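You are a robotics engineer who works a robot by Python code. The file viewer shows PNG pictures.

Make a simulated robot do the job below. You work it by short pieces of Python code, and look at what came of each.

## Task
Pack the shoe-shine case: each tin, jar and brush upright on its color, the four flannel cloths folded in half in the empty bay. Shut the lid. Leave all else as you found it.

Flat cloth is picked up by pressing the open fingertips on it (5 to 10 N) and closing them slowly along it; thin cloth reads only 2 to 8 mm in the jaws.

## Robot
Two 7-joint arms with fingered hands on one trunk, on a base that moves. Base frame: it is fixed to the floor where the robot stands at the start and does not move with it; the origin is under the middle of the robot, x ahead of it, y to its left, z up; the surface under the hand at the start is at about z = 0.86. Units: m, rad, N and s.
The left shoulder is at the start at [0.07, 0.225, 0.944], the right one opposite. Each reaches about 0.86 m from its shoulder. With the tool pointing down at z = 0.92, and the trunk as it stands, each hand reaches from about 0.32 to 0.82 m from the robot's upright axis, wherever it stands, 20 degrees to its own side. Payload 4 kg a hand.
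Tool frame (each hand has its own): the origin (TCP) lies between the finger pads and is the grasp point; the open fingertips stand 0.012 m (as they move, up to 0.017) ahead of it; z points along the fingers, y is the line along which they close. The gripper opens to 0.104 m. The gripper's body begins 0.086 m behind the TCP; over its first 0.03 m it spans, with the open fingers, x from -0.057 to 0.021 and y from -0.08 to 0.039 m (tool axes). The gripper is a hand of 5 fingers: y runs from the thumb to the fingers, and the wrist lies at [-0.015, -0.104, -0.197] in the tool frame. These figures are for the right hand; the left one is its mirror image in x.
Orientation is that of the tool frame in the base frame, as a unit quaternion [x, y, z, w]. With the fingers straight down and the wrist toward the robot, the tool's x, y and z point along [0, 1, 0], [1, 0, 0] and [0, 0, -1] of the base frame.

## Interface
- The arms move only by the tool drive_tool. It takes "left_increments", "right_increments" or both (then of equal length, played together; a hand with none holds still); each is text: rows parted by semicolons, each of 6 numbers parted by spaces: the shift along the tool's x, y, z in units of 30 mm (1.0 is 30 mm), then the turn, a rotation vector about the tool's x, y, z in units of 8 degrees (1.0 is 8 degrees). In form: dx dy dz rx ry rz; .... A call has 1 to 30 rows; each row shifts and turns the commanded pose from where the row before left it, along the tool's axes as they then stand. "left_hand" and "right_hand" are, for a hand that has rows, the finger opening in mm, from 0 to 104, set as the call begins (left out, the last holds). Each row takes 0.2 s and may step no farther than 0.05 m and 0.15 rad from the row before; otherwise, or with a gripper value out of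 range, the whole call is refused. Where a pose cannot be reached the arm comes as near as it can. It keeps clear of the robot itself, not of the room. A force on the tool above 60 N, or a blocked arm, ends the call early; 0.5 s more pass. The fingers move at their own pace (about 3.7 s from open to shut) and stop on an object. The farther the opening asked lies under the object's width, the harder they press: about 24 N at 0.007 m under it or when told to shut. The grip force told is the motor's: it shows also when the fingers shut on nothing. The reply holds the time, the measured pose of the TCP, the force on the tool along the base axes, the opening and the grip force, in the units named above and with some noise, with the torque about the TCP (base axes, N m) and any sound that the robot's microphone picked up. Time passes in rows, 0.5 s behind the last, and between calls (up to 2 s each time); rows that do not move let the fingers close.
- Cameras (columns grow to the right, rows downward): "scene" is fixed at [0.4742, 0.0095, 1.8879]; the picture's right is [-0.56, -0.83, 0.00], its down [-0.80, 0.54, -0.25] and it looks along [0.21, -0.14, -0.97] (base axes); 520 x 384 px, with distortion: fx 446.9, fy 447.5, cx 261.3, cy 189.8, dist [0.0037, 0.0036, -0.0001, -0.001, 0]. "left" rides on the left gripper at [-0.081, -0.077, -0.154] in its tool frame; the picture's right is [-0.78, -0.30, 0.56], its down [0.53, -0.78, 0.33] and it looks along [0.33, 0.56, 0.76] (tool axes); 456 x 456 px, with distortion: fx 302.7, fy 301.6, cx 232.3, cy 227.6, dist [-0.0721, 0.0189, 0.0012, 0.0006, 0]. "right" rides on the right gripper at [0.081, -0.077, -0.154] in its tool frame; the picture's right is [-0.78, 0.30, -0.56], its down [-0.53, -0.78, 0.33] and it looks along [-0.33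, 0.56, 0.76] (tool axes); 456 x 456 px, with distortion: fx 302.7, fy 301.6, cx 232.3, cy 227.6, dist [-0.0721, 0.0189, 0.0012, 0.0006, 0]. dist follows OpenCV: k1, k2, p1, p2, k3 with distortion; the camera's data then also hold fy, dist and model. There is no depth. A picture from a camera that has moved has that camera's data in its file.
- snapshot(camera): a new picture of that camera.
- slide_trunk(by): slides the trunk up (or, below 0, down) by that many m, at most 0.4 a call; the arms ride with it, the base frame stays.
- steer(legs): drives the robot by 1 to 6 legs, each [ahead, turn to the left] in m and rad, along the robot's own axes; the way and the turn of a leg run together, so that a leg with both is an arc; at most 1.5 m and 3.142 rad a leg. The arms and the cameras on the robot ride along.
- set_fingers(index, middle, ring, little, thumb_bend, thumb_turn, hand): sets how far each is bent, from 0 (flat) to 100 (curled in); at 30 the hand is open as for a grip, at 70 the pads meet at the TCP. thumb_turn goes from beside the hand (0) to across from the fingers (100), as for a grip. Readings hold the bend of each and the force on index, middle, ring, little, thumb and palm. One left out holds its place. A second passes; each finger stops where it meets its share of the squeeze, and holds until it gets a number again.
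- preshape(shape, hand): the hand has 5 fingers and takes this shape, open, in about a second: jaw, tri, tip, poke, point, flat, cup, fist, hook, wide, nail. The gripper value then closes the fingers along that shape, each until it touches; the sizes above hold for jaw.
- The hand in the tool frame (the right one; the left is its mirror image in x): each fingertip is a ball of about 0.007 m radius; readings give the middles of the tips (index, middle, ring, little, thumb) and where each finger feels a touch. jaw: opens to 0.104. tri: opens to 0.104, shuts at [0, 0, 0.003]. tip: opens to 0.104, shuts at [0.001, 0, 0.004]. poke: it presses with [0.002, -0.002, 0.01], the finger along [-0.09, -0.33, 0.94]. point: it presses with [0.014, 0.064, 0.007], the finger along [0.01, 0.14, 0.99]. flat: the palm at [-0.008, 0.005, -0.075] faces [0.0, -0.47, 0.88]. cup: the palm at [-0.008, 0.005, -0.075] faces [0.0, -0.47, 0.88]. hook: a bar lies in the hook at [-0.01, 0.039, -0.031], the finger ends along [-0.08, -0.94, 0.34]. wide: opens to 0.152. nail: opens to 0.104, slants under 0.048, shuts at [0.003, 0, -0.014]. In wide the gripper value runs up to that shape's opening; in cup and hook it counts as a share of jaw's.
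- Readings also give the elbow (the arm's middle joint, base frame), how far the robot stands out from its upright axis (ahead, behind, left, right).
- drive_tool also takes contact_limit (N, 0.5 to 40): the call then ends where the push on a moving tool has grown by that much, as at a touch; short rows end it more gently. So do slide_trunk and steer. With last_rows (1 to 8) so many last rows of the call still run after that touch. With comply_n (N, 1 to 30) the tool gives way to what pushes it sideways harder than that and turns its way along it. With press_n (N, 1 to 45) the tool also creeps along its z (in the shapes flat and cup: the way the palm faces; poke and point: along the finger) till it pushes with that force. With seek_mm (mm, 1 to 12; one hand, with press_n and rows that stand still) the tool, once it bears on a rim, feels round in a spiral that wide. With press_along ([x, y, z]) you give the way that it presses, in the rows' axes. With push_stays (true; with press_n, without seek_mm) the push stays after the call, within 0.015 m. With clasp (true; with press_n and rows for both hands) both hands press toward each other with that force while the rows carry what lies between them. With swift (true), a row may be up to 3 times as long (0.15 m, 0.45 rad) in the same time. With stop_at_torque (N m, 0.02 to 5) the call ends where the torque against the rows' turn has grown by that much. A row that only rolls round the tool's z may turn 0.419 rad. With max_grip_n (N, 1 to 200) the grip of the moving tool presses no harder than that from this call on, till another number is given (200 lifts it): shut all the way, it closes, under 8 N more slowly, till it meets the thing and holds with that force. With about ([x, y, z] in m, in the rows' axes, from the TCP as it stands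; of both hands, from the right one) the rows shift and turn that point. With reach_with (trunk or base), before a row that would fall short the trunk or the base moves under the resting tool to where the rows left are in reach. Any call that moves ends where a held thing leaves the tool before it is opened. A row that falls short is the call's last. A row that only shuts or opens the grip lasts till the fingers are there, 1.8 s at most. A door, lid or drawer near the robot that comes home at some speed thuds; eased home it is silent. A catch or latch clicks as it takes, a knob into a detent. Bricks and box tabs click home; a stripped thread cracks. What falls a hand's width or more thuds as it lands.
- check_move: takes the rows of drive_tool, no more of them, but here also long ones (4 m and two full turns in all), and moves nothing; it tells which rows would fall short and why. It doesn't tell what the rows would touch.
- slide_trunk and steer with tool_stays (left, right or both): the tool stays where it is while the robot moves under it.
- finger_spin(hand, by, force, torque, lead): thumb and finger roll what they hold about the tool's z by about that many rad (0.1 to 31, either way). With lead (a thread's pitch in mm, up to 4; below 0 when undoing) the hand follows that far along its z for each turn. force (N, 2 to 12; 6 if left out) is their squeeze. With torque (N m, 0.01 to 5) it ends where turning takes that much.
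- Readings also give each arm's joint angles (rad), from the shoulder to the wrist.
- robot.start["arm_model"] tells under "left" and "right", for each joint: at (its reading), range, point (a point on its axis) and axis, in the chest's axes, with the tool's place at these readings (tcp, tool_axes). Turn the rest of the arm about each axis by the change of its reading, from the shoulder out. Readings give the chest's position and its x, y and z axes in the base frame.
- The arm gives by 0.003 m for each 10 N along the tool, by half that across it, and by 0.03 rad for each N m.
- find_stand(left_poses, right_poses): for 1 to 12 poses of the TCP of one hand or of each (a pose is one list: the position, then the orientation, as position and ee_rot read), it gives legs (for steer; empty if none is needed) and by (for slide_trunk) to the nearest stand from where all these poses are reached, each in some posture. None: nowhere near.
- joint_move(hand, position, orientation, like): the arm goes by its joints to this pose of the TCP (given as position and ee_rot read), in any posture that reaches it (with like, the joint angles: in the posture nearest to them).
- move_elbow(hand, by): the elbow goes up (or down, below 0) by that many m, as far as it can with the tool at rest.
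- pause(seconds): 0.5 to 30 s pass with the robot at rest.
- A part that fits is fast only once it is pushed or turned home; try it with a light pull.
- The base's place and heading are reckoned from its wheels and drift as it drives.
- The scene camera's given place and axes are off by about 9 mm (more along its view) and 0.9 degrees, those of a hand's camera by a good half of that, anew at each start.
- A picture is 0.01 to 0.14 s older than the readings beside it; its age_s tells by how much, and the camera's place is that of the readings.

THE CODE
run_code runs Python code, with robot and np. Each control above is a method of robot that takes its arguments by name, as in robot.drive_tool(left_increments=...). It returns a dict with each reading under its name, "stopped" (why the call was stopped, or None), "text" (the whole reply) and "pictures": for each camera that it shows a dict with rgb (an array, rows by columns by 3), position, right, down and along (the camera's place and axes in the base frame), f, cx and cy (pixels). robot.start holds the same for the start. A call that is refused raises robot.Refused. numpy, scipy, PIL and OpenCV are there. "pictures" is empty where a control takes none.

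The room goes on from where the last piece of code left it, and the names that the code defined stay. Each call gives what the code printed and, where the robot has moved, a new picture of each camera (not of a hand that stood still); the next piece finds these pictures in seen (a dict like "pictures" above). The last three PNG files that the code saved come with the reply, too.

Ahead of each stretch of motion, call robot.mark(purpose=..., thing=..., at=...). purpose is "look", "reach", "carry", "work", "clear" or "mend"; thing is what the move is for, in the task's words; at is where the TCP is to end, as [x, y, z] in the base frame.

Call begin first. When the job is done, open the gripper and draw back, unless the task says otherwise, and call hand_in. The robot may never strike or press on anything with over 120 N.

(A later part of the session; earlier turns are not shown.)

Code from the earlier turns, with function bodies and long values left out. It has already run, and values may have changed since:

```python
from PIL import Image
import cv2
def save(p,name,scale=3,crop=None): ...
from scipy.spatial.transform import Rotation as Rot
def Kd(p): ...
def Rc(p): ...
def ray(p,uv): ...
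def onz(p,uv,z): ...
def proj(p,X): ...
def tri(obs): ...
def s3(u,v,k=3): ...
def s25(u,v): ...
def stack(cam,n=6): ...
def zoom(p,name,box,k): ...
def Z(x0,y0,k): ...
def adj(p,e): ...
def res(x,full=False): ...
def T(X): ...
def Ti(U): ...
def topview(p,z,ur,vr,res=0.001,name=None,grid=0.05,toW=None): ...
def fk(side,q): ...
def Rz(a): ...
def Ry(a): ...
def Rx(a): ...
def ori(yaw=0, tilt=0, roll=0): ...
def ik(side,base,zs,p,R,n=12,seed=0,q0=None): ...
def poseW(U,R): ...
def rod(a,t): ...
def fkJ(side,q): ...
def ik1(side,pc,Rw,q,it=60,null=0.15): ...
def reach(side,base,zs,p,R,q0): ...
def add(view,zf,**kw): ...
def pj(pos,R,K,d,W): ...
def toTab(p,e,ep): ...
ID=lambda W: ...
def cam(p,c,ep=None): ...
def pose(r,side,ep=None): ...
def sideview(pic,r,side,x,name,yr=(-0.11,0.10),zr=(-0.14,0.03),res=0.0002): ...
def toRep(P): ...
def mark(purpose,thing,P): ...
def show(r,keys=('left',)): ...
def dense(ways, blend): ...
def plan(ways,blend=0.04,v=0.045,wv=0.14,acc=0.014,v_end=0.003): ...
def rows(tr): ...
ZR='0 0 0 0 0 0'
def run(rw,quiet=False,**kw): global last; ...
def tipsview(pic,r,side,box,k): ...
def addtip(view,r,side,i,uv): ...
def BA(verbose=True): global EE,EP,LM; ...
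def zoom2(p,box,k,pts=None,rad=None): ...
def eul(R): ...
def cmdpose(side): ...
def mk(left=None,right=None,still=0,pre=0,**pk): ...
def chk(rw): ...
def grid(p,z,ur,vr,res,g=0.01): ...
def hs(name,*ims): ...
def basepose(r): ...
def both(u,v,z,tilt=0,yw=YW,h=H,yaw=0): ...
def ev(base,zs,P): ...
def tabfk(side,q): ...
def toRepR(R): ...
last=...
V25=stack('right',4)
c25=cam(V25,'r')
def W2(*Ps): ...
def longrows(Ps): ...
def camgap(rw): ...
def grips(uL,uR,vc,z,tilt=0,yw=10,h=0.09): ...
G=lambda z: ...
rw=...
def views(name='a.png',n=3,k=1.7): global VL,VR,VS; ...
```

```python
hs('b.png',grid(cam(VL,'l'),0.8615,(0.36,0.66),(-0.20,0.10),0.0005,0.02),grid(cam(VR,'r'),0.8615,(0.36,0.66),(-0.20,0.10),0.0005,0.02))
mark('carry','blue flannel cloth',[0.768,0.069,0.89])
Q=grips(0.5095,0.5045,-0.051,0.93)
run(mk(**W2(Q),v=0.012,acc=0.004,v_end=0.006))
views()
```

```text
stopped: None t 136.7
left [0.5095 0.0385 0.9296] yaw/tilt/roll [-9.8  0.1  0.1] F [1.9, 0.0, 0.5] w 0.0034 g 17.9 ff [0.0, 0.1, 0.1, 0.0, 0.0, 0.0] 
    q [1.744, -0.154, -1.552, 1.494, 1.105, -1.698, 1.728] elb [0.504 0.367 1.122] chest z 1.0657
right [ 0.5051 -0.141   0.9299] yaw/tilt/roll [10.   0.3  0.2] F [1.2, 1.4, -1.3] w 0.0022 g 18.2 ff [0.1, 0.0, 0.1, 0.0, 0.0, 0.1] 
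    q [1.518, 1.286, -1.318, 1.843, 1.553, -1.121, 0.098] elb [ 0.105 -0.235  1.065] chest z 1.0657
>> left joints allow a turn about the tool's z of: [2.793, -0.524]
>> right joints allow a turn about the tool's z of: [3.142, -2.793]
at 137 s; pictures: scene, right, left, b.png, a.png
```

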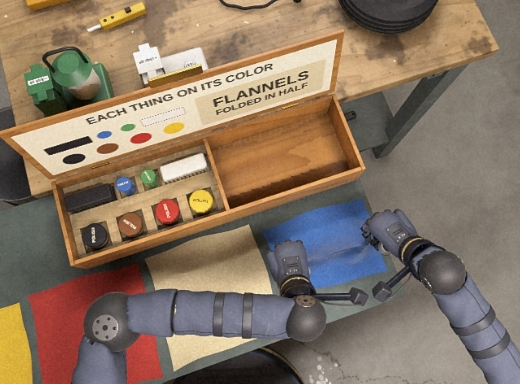

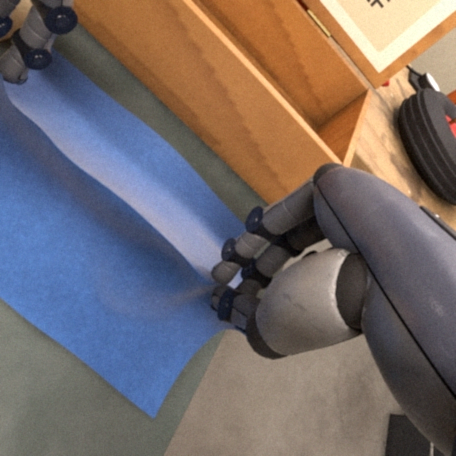

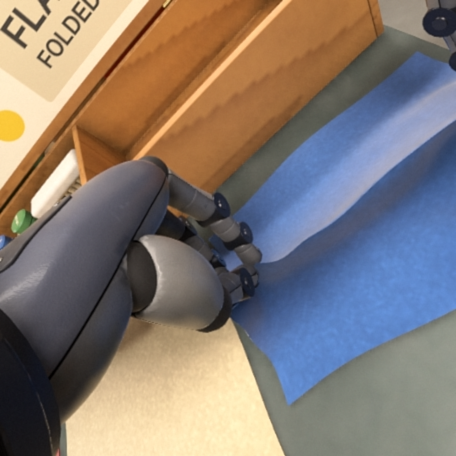

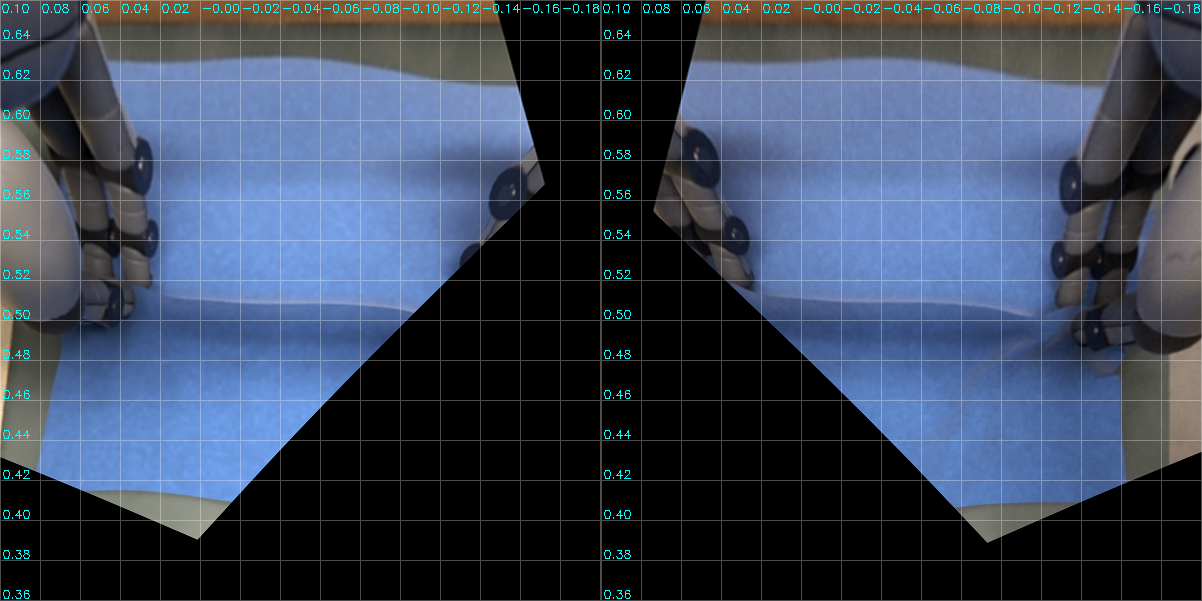

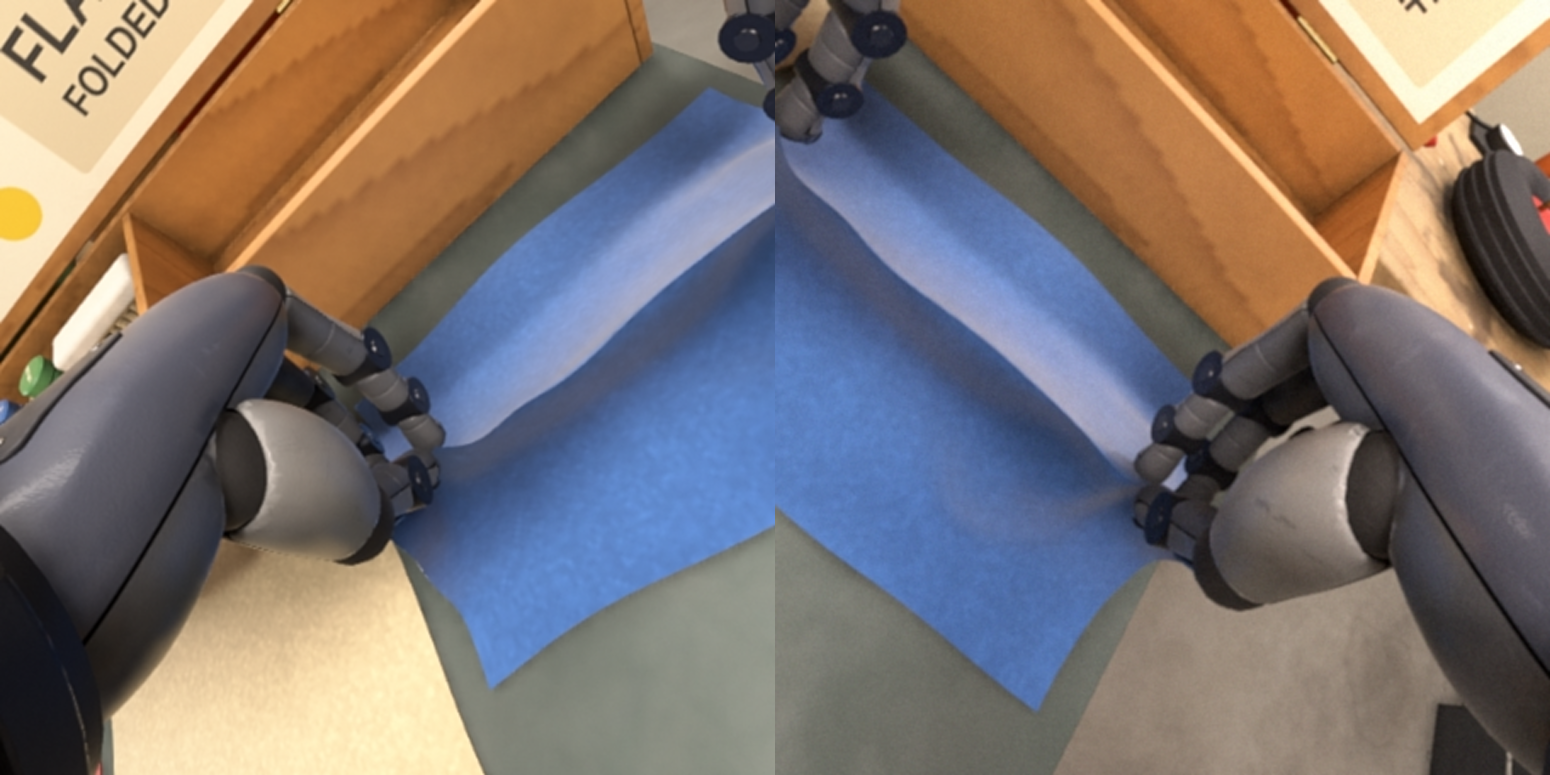

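```python
Q1=grips(0.512,0.509,-0.048,1.0);Q2=grips(0.565,0.565,-0.021,1.015)
rw=mk(**W2(Q1,Q2),blend=0.03,v=0.018,acc=0.005,still=2);chk(rw);print(camgap(rw))
run(rw)
views();zoom(VS,'b.png',(200,80,460,350),4)
```

```text
12 rows; ['every row is in reach']
0.051
stopped: None t 139.3
left [0.5647 0.0691 1.0146] yaw/tilt/roll [-9.8  0.1  0.1] F [1.3, 0.1, 0.6] w 0.0034 g 18.2 ff [0.1, 0.0, 0.1, 0.0, 0.0, 0.1] 
    q [1.953, -0.031, -1.56, 1.419, 1.302, -1.623, 1.548] elb [0.503 0.409 1.188] chest z 1.0648
right [ 0.5653 -0.1111  1.0147] yaw/tilt/roll [10.   0.  -0.2] F [1.1, -1.3, -0.2] w 0.0022 g 17.9 ff [0.0, 0.0, 0.0, 0.1, 0.0, 0.0] 
    q [1.696, 1.026, -1.286, 1.627, 1.562, -1.319, 0.152] elb [ 0.188 -0.219  1.094] chest z 1.0648
>> left joints allow a turn about the tool's z of: [2.443, -0.873]
>> right joints allow a turn about the tool's z of: [2.793, -1.571]
at 141 s; pictures: scene, right, left, a.png, b.png
```

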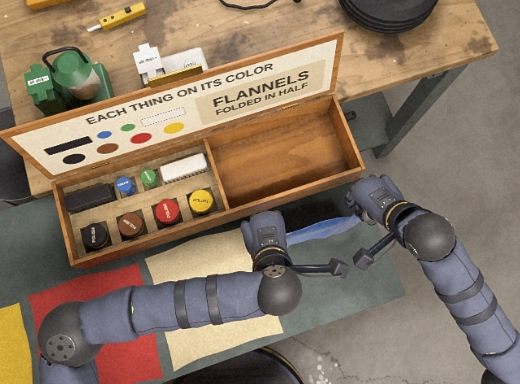

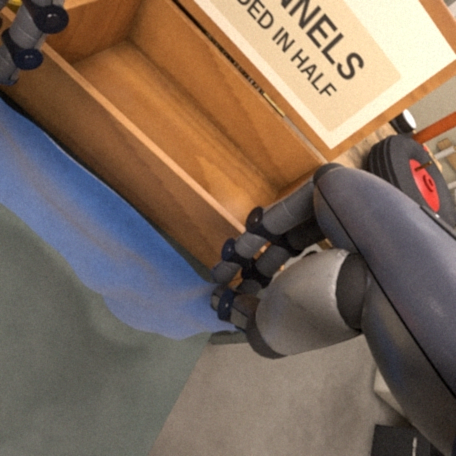

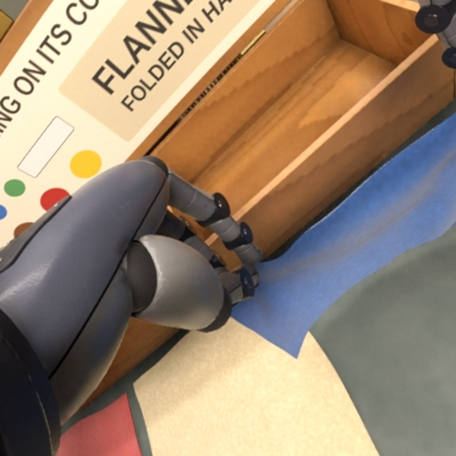

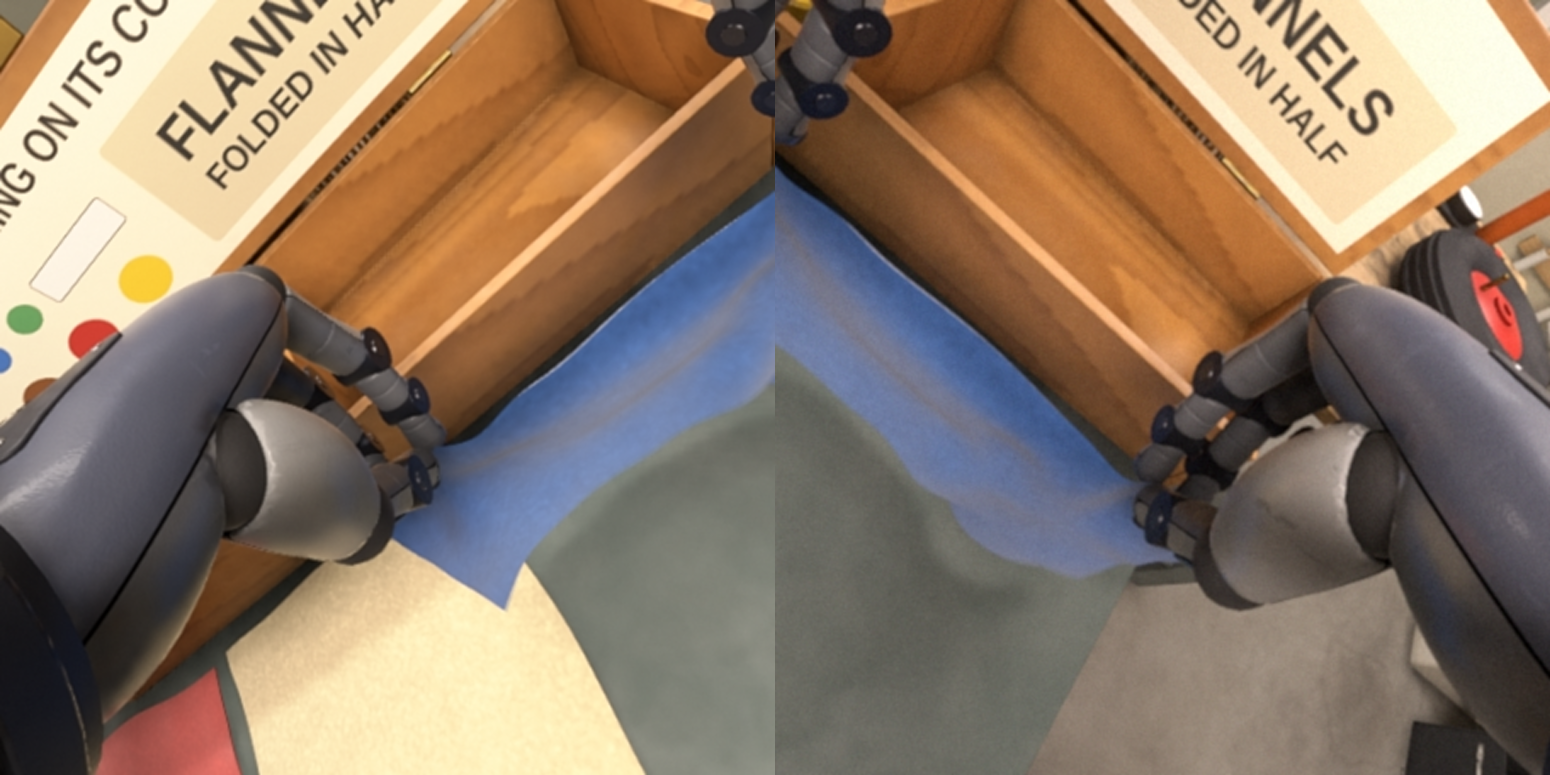

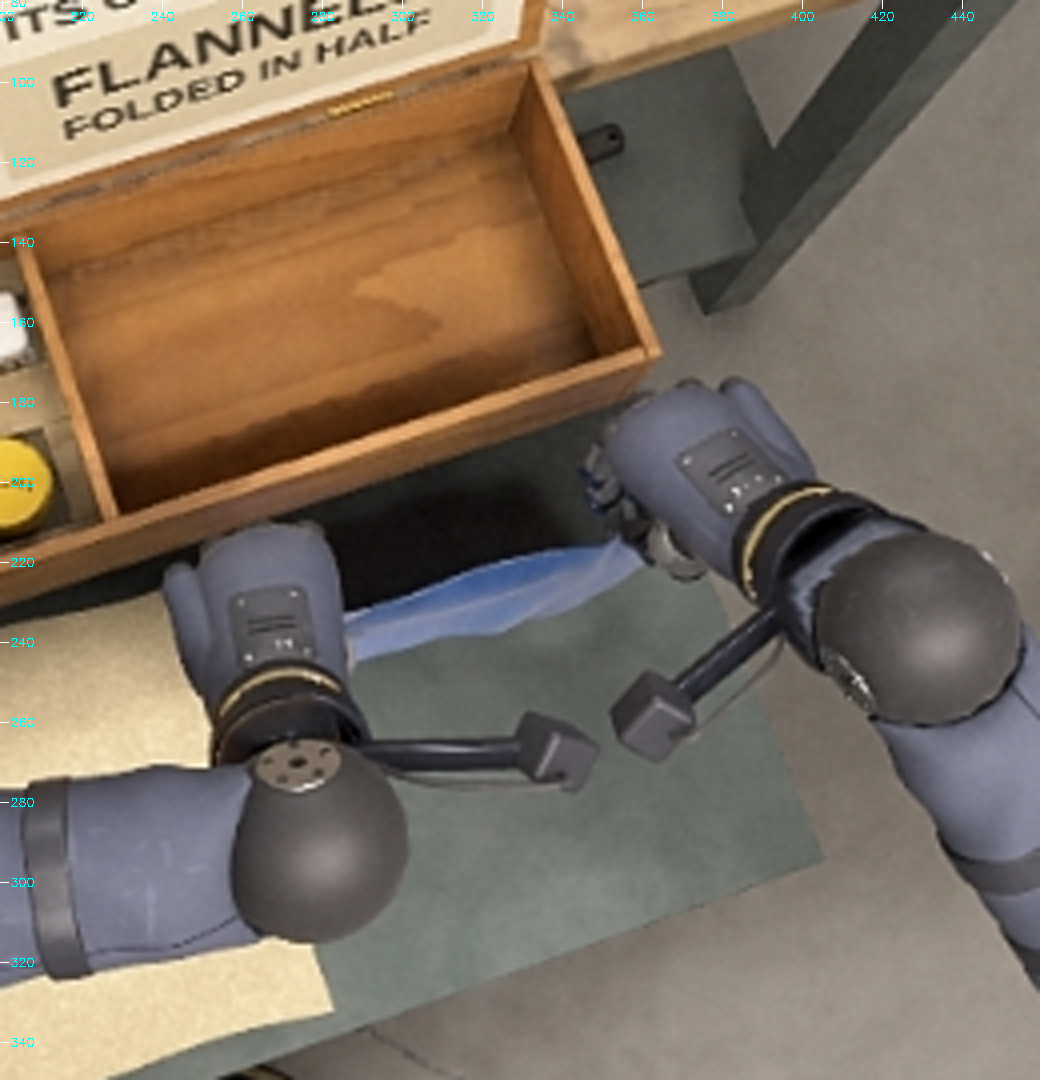

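```python
sv=cam(VS,'s',0);ZZ=Z(200,80,4)
print('outer sides',onz(sv,ZZ(164,572),1.08),onz(sv,ZZ(200,700),1.13),onz(sv,ZZ(748,385),1.08),onz(sv,ZZ(812,465),1.13))
VB=-0.021
Qa=grips(0.675,0.675,VB,0.992,2);Qb=grips(0.735,0.735,VB,0.908,4);Qc=grips(0.785,0.785,VB,0.890,9)
chk(longrows([Qa,Qb,Qc]))
rw=mk(**W2(Qa,Qb),blend=0.03,v=0.016,acc=0.005);chk(rw);print(camgap(rw))
run(rw)
views();zoom(VS,'b.png',(200,80,400,280),5)
```

```text
outer sides [0.5993 0.1187 1.08  ] [0.5336 0.122  1.13  ] [ 0.5961 -0.1691  1.08  ] [ 0.5448 -0.163   1.13  ]
3 rows; ['every row is in reach']
16 rows; ['every row is in reach']
0.051
stopped: None t 144.6
left [0.7344 0.0689 0.9077] yaw/tilt/roll [-10.    3.8  -0.2] F [2.3, 0.8, 1.1] w 0.0031 g 18.5 ff [0.1, 0.0, 0.1, 0.0, 0.0, 0.0] 
    q [1.679, -0.042, -1.653, 0.981, 1.044, -1.279, 1.241] elb [0.523 0.399 1.098] chest z 1.0645
right [ 0.7356 -0.1102  0.9083] yaw/tilt/roll [10.1  4.1 -0.1] F [1.2, -0.8, -0.4] w 0.0022 g 17.6 ff [0.0, 0.1, 0.1, 0.0, 0.0, 0.1] 
    q [1.517, 0.588, -1.325, 0.969, 1.492, -1.009, -0.127] elb [ 0.314 -0.147  1.054] chest z 1.0645
>> left joints allow a turn about the tool's z of: [1.396, -0.524]
>> right joints allow a turn about the tool's z of: [1.745, -0.524]
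at 145 s; pictures: scene, right, left, a.png, b.png
```

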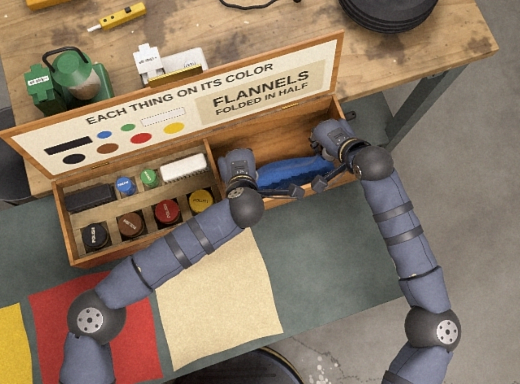

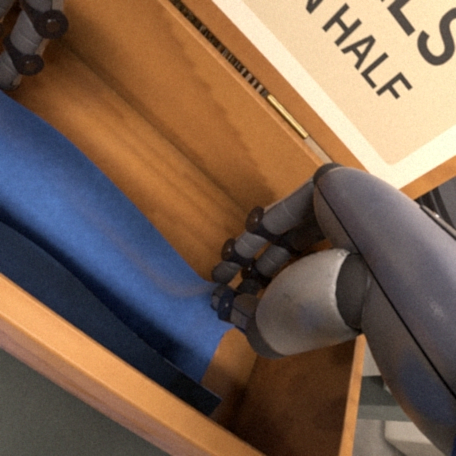

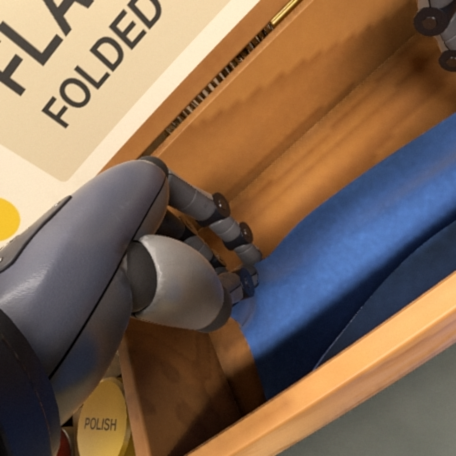

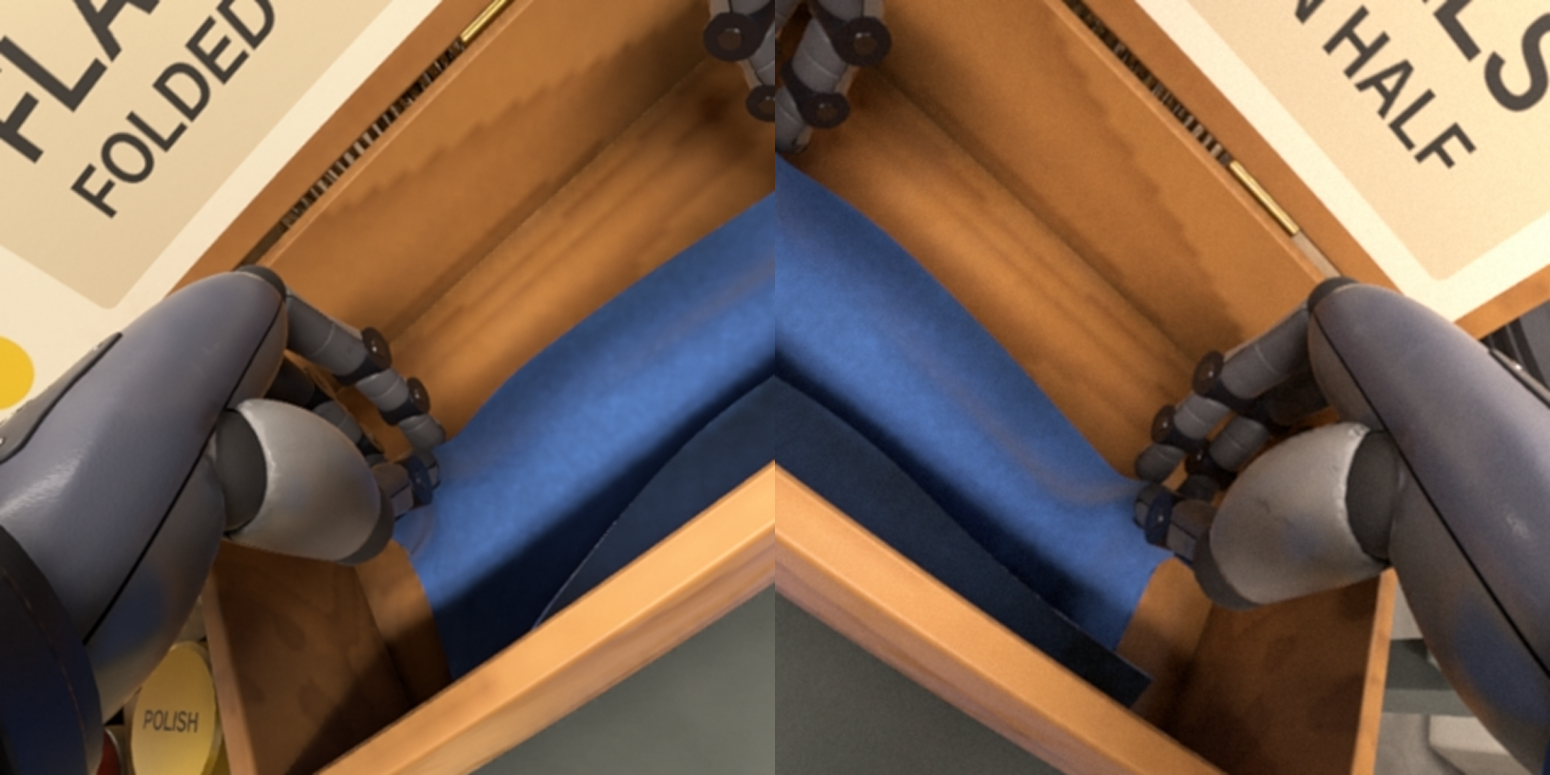

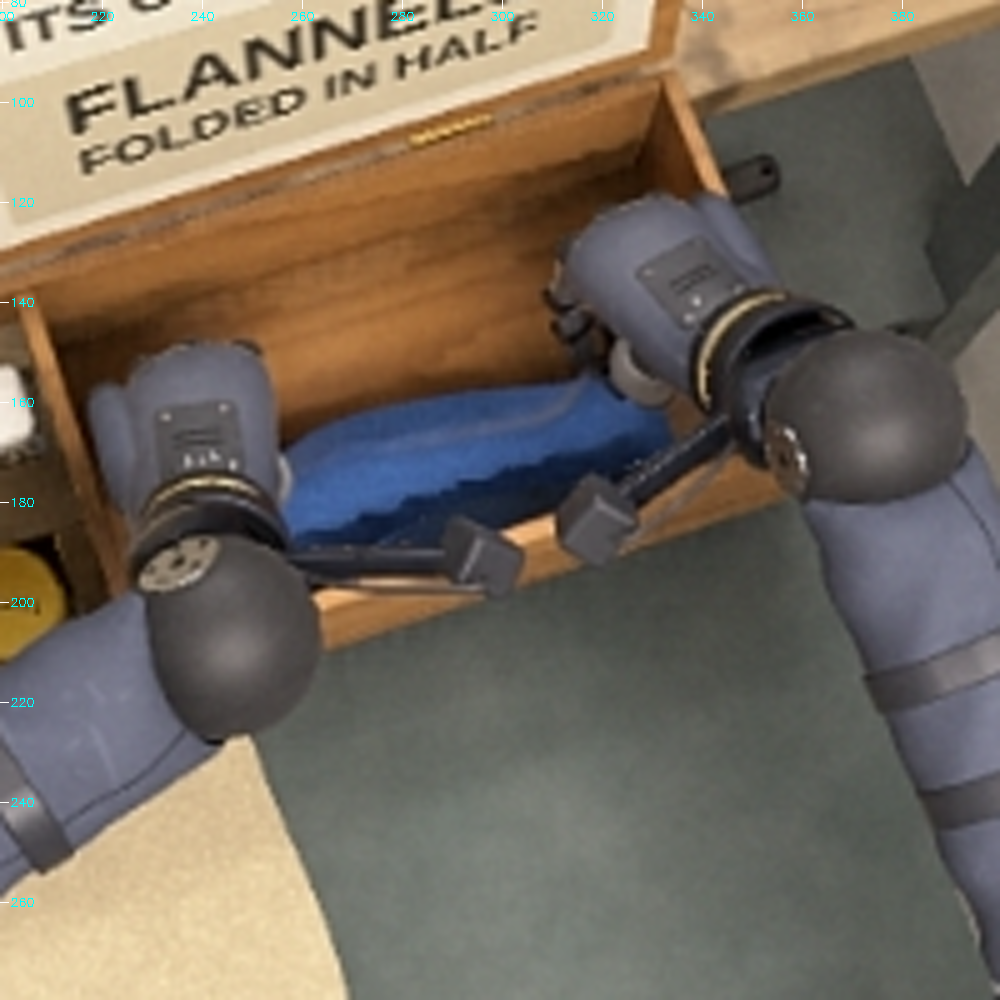

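```python
def gam(p,g=0.5):
    q=dict(p);q['rgb']=255*(np.clip(p['rgb'],0,255)/255)**g;return q
VL,VR=stack('left',6),stack('right',6)
hs('a.png',zoom2(gam(VL),(200,130,456,456),3),zoom2(gam(VR),(0,130,256,456),3))
cl,cr=cam(gam(VL),'l'),cam(gam(VR),'r');print(cl['position'],cr['position'])
Image.fromarray(np.vstack([np.hstack([grid(c,z,(0.64,0.78),(-0.18,0.14),0.0004,0.02) for c in (cl,cr)]) for z in (0.872,0.885,0.90)])).save('b.png')
```

```text
[0.6355 0.0119 1.0574] [ 0.6381 -0.0469  1.0509]
at 145 s; pictures: z.png, a.png, b.png
```

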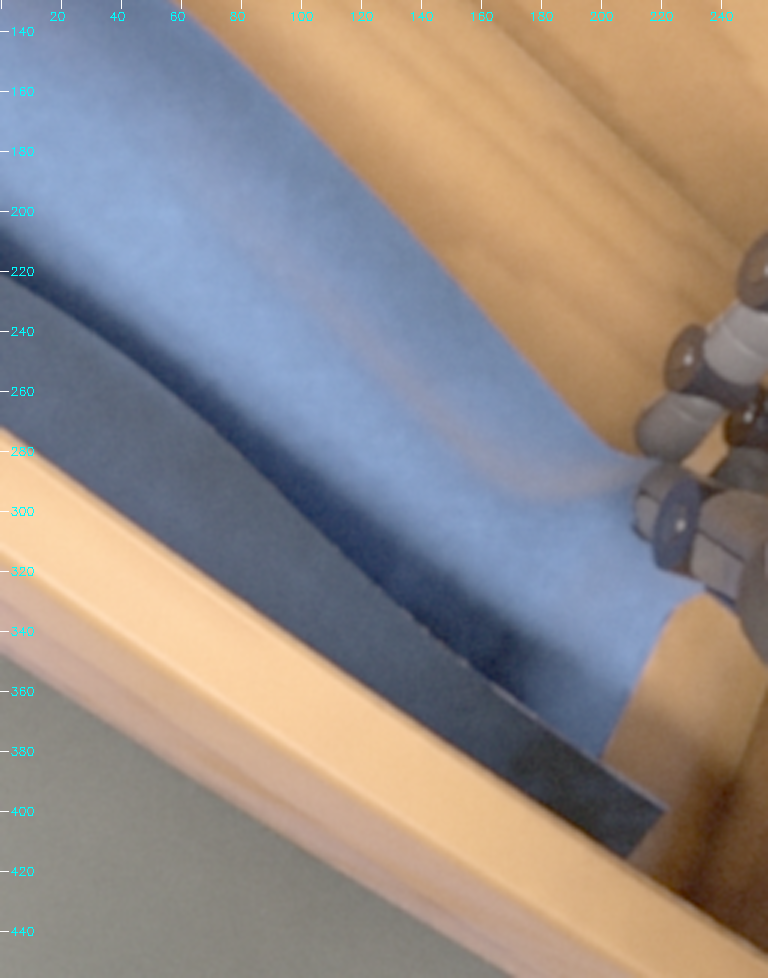

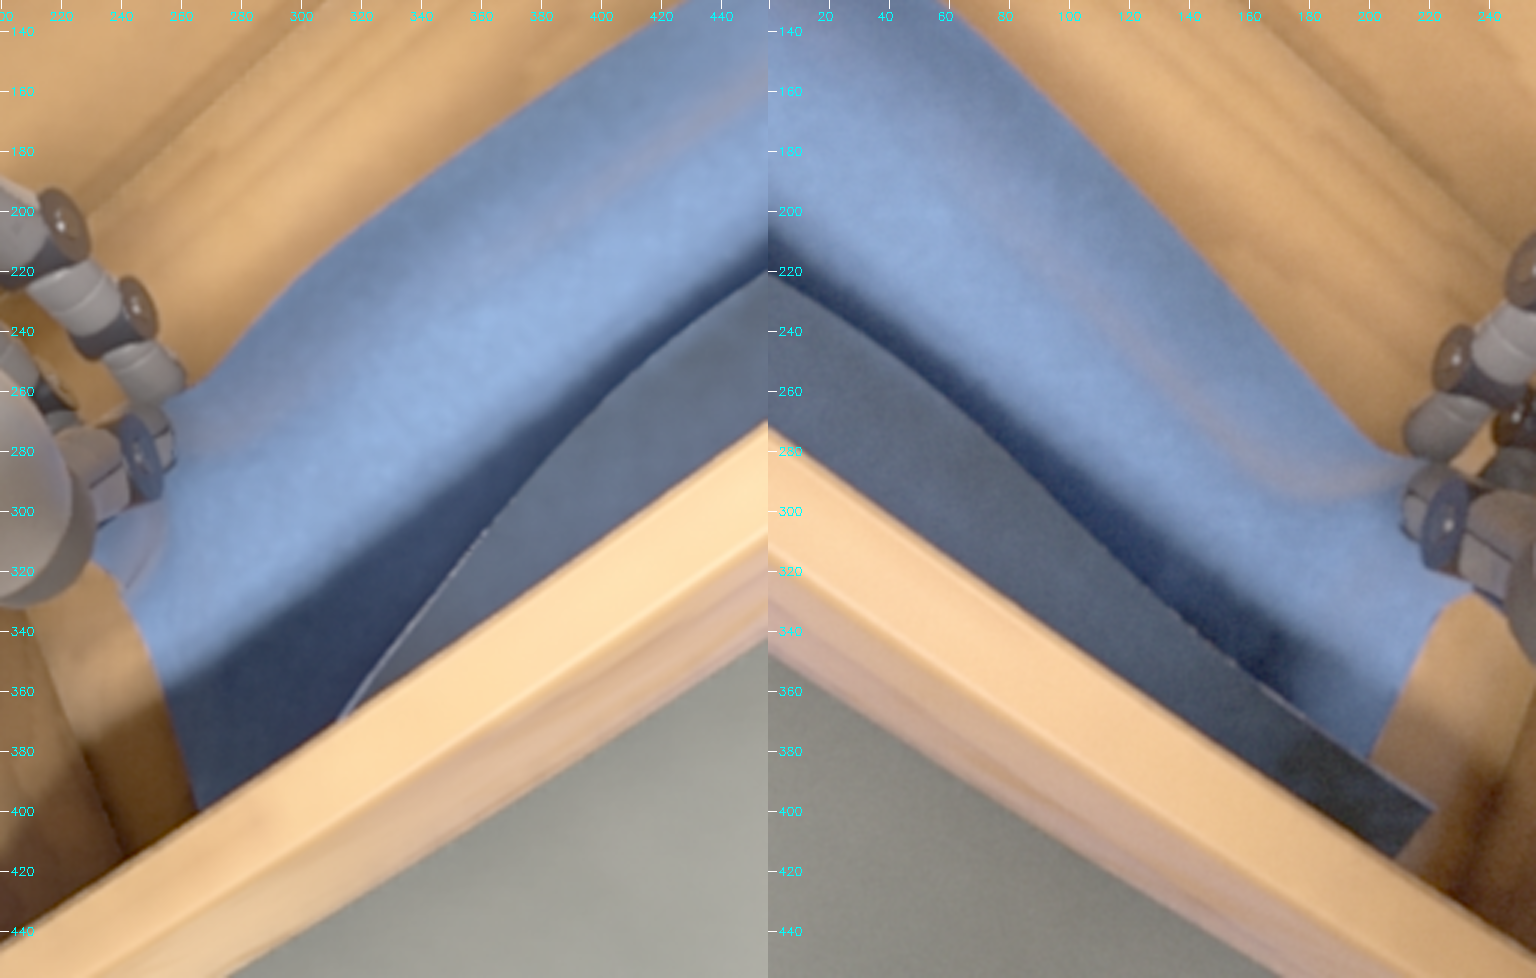

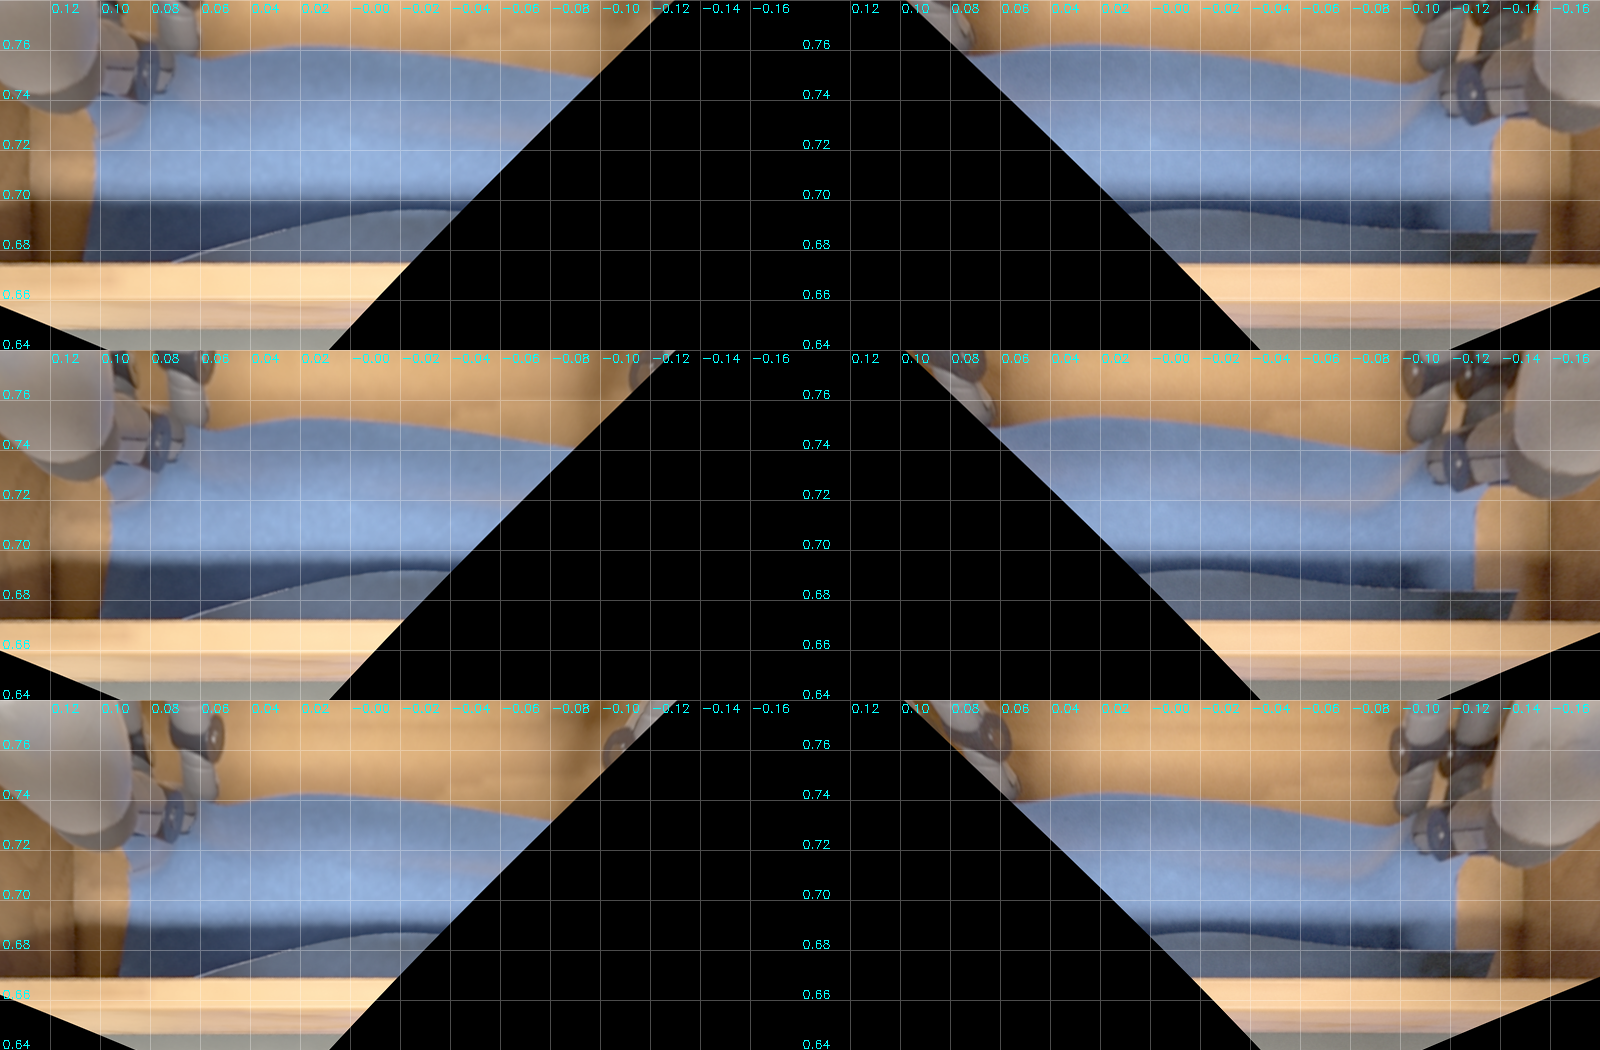

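```python
mark('mend','blue flannel cloth',[0.672,0.069,1.02])
rw=mk(**W2(grips(0.715,0.715,VB,0.975,2),grips(0.674,0.674,VB,1.02,0)),blend=0.04,v=0.018,acc=0.005,still=1);chk(rw)
run(rw)
VL,VR,VS=stack('left',4),stack('right',4),stack('scene',4)
hs('a.png',zoom2(gam(VL,.6),(200,100,456,456),3),zoom2(gam(VR,.6),(0,100,256,456),3));zoom(gam(VS,.6),'b.png',(200,80,400,280),5)
```

```text
12 rows; ['every row is in reach']
stopped: None t 147.2
left [0.6734 0.0694 1.0201] yaw/tilt/roll [-10.1   0.   -0.2] F [1.6, 1.0, -0.6] w 0.0031 g 18.1 ff [0.0, 0.0, 0.0, 0.0, 0.0, 0.0] 
    q [1.866, -0.045, -1.531, 1.061, 1.21, -1.513, 1.216] elb [0.51  0.403 1.162] chest z 1.0653
right [ 0.6742 -0.1112  1.0196] yaw/tilt/roll [ 9.9 -0.1  0.2] F [1.8, -0.2, -2.1] w 0.0022 g 18.0 ff [0.0, 0.0, 0.0, 0.0, 0.0, 0.0] 
    q [1.71, 0.693, -1.307, 1.131, 1.536, -1.292, -0.023] elb [ 0.284 -0.167  1.108] chest z 1.0653
>> left joints allow a turn about the tool's z of: [1.745, -0.524]
>> right joints allow a turn about the tool's z of: [2.094, -0.698]
at 148 s; pictures: scene, right, left, z.png, a.png, b.png
```

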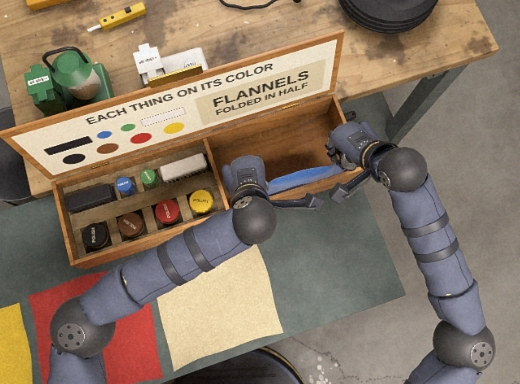

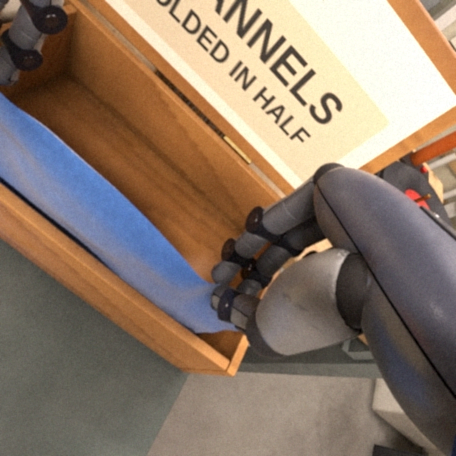

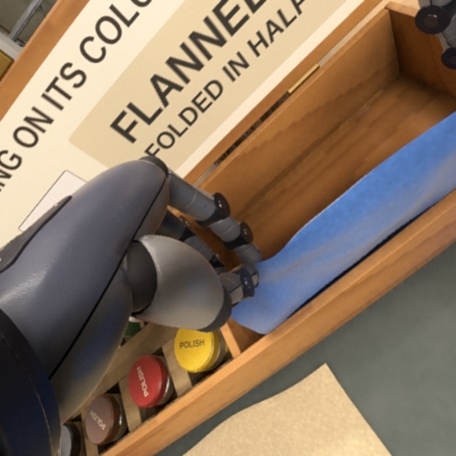

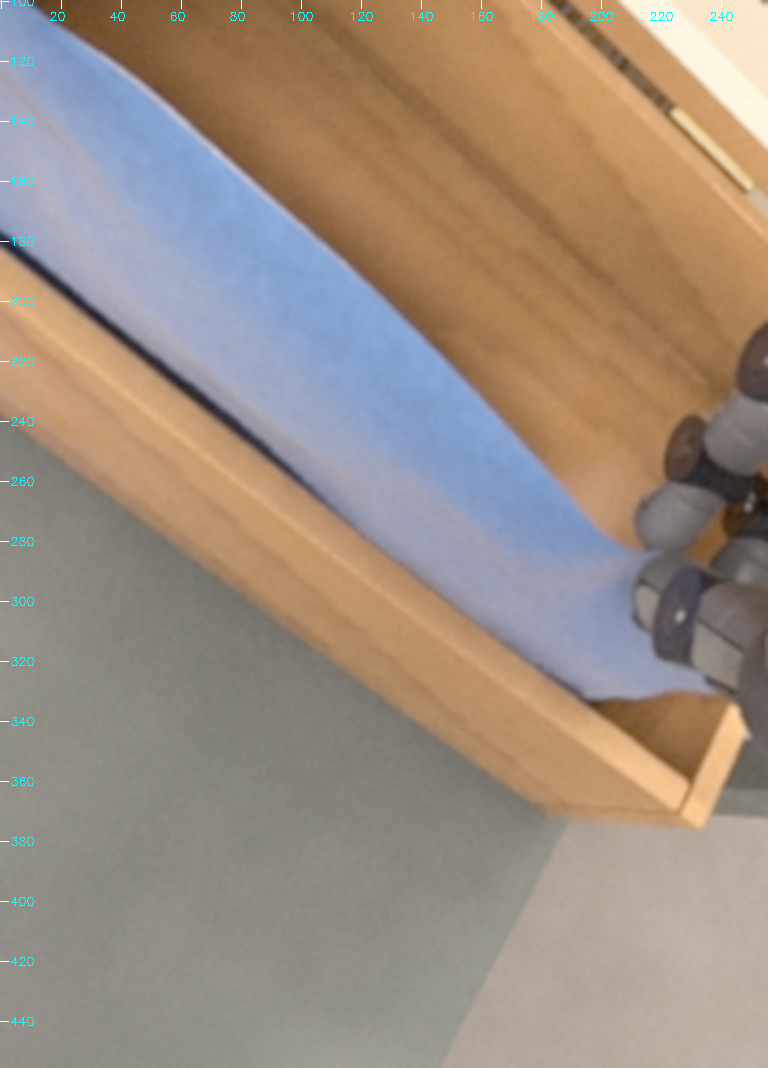

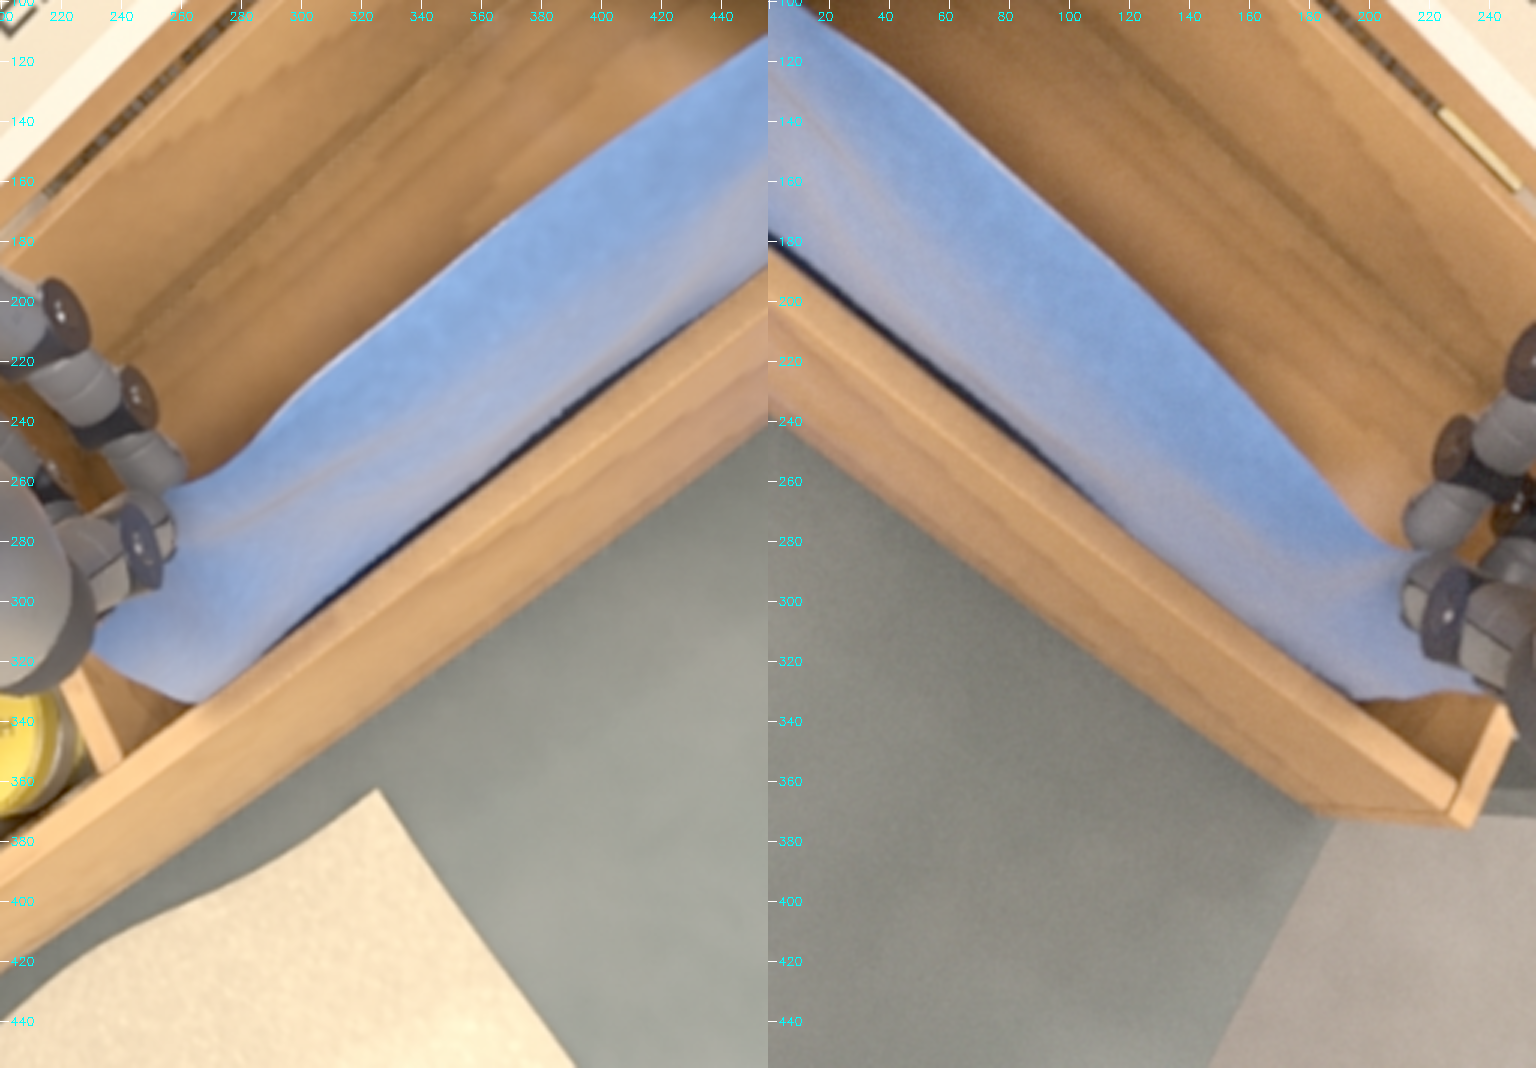

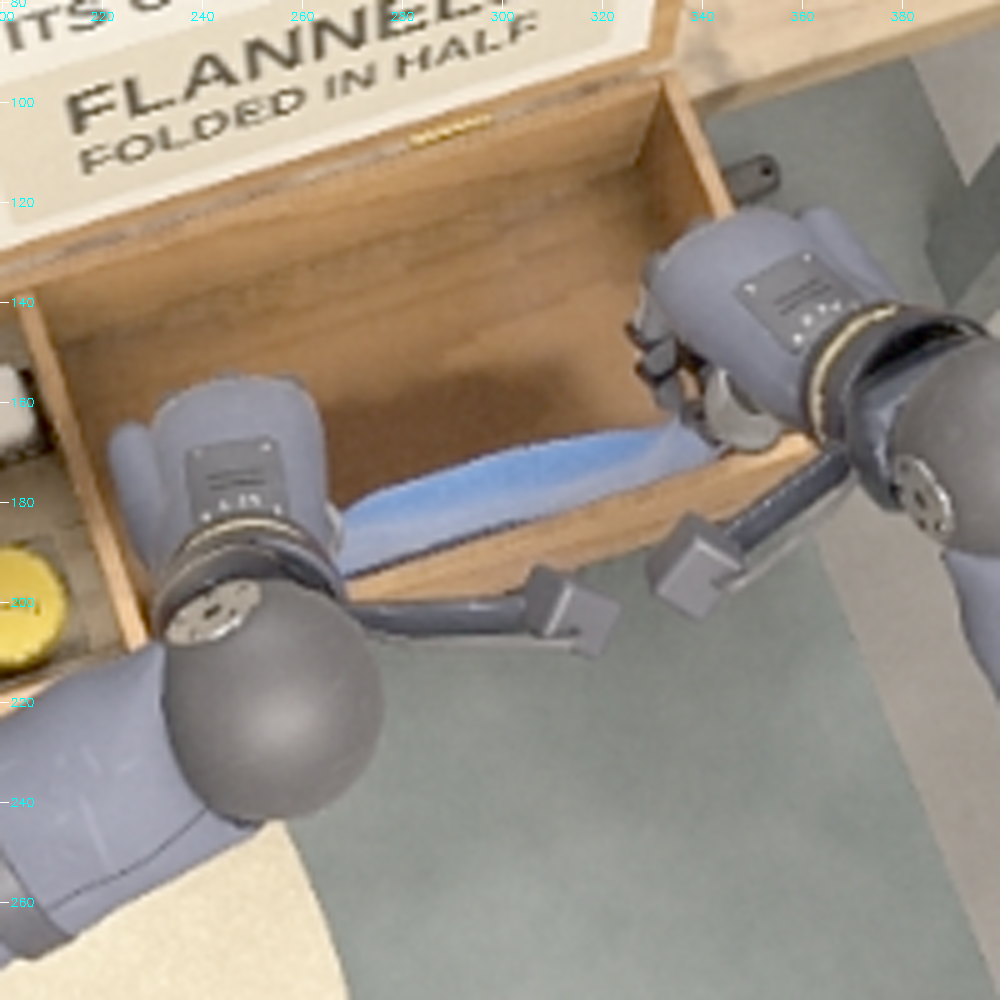

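```python
mark('carry','blue flannel cloth',[0.797,0.069,0.889])
rw=mk(**W2(grips(0.692,0.692,VB,1.005,1),grips(0.755,0.755,VB,0.94,10),grips(0.797,0.797,VB,0.890,18)),blend=0.015,v=0.012,acc=0.005,wv=0.06);chk(rw);print(camgap(rw))
run(rw)
VL,VR,VS=stack('left',4),stack('right',4),stack('scene',4)
hs('a.png',zoom2(gam(VL,.6),(150,100,456,456),2.5),zoom2(gam(VR,.6),(0,100,306,456),2.5));zoom(gam(VS,.6),'b.png',(200,80,400,280),5)
```

```text
17 rows; ['every row is in reach']
0.05
stopped: None t 151.9
left [0.7965 0.0693 0.8896] yaw/tilt/roll [-10.1  17.9  -0.1] F [1.7, 0.8, 2.4] w 0.0031 g 18.0 ff [0.0, 0.0, 0.0, 0.0, 0.0, 0.0] 
    q [1.562, -0.038, -1.637, 0.916, 0.689, -1.131, 1.318] elb [0.524 0.4   1.063] chest z 1.0666
right [ 0.7974 -0.1107  0.8894] yaw/tilt/roll [10.1 17.8  0.2] F [1.4, 2.0, -1.0] w 0.0022 g 18.3 ff [0.0, 0.0, 0.0, 0.1, 0.1, 0.0] 
    q [1.41, 0.487, -1.225, 0.777, 1.548, -0.728, -0.33] elb [ 0.334 -0.122  1.025] chest z 1.0666
>> left joints allow a turn about the tool's z of: [1.396, -0.524]
>> right joints allow a turn about the tool's z of: [1.571, -0.349]
at 153 s; pictures: scene, right, left, z.png, a.png, b.png
```

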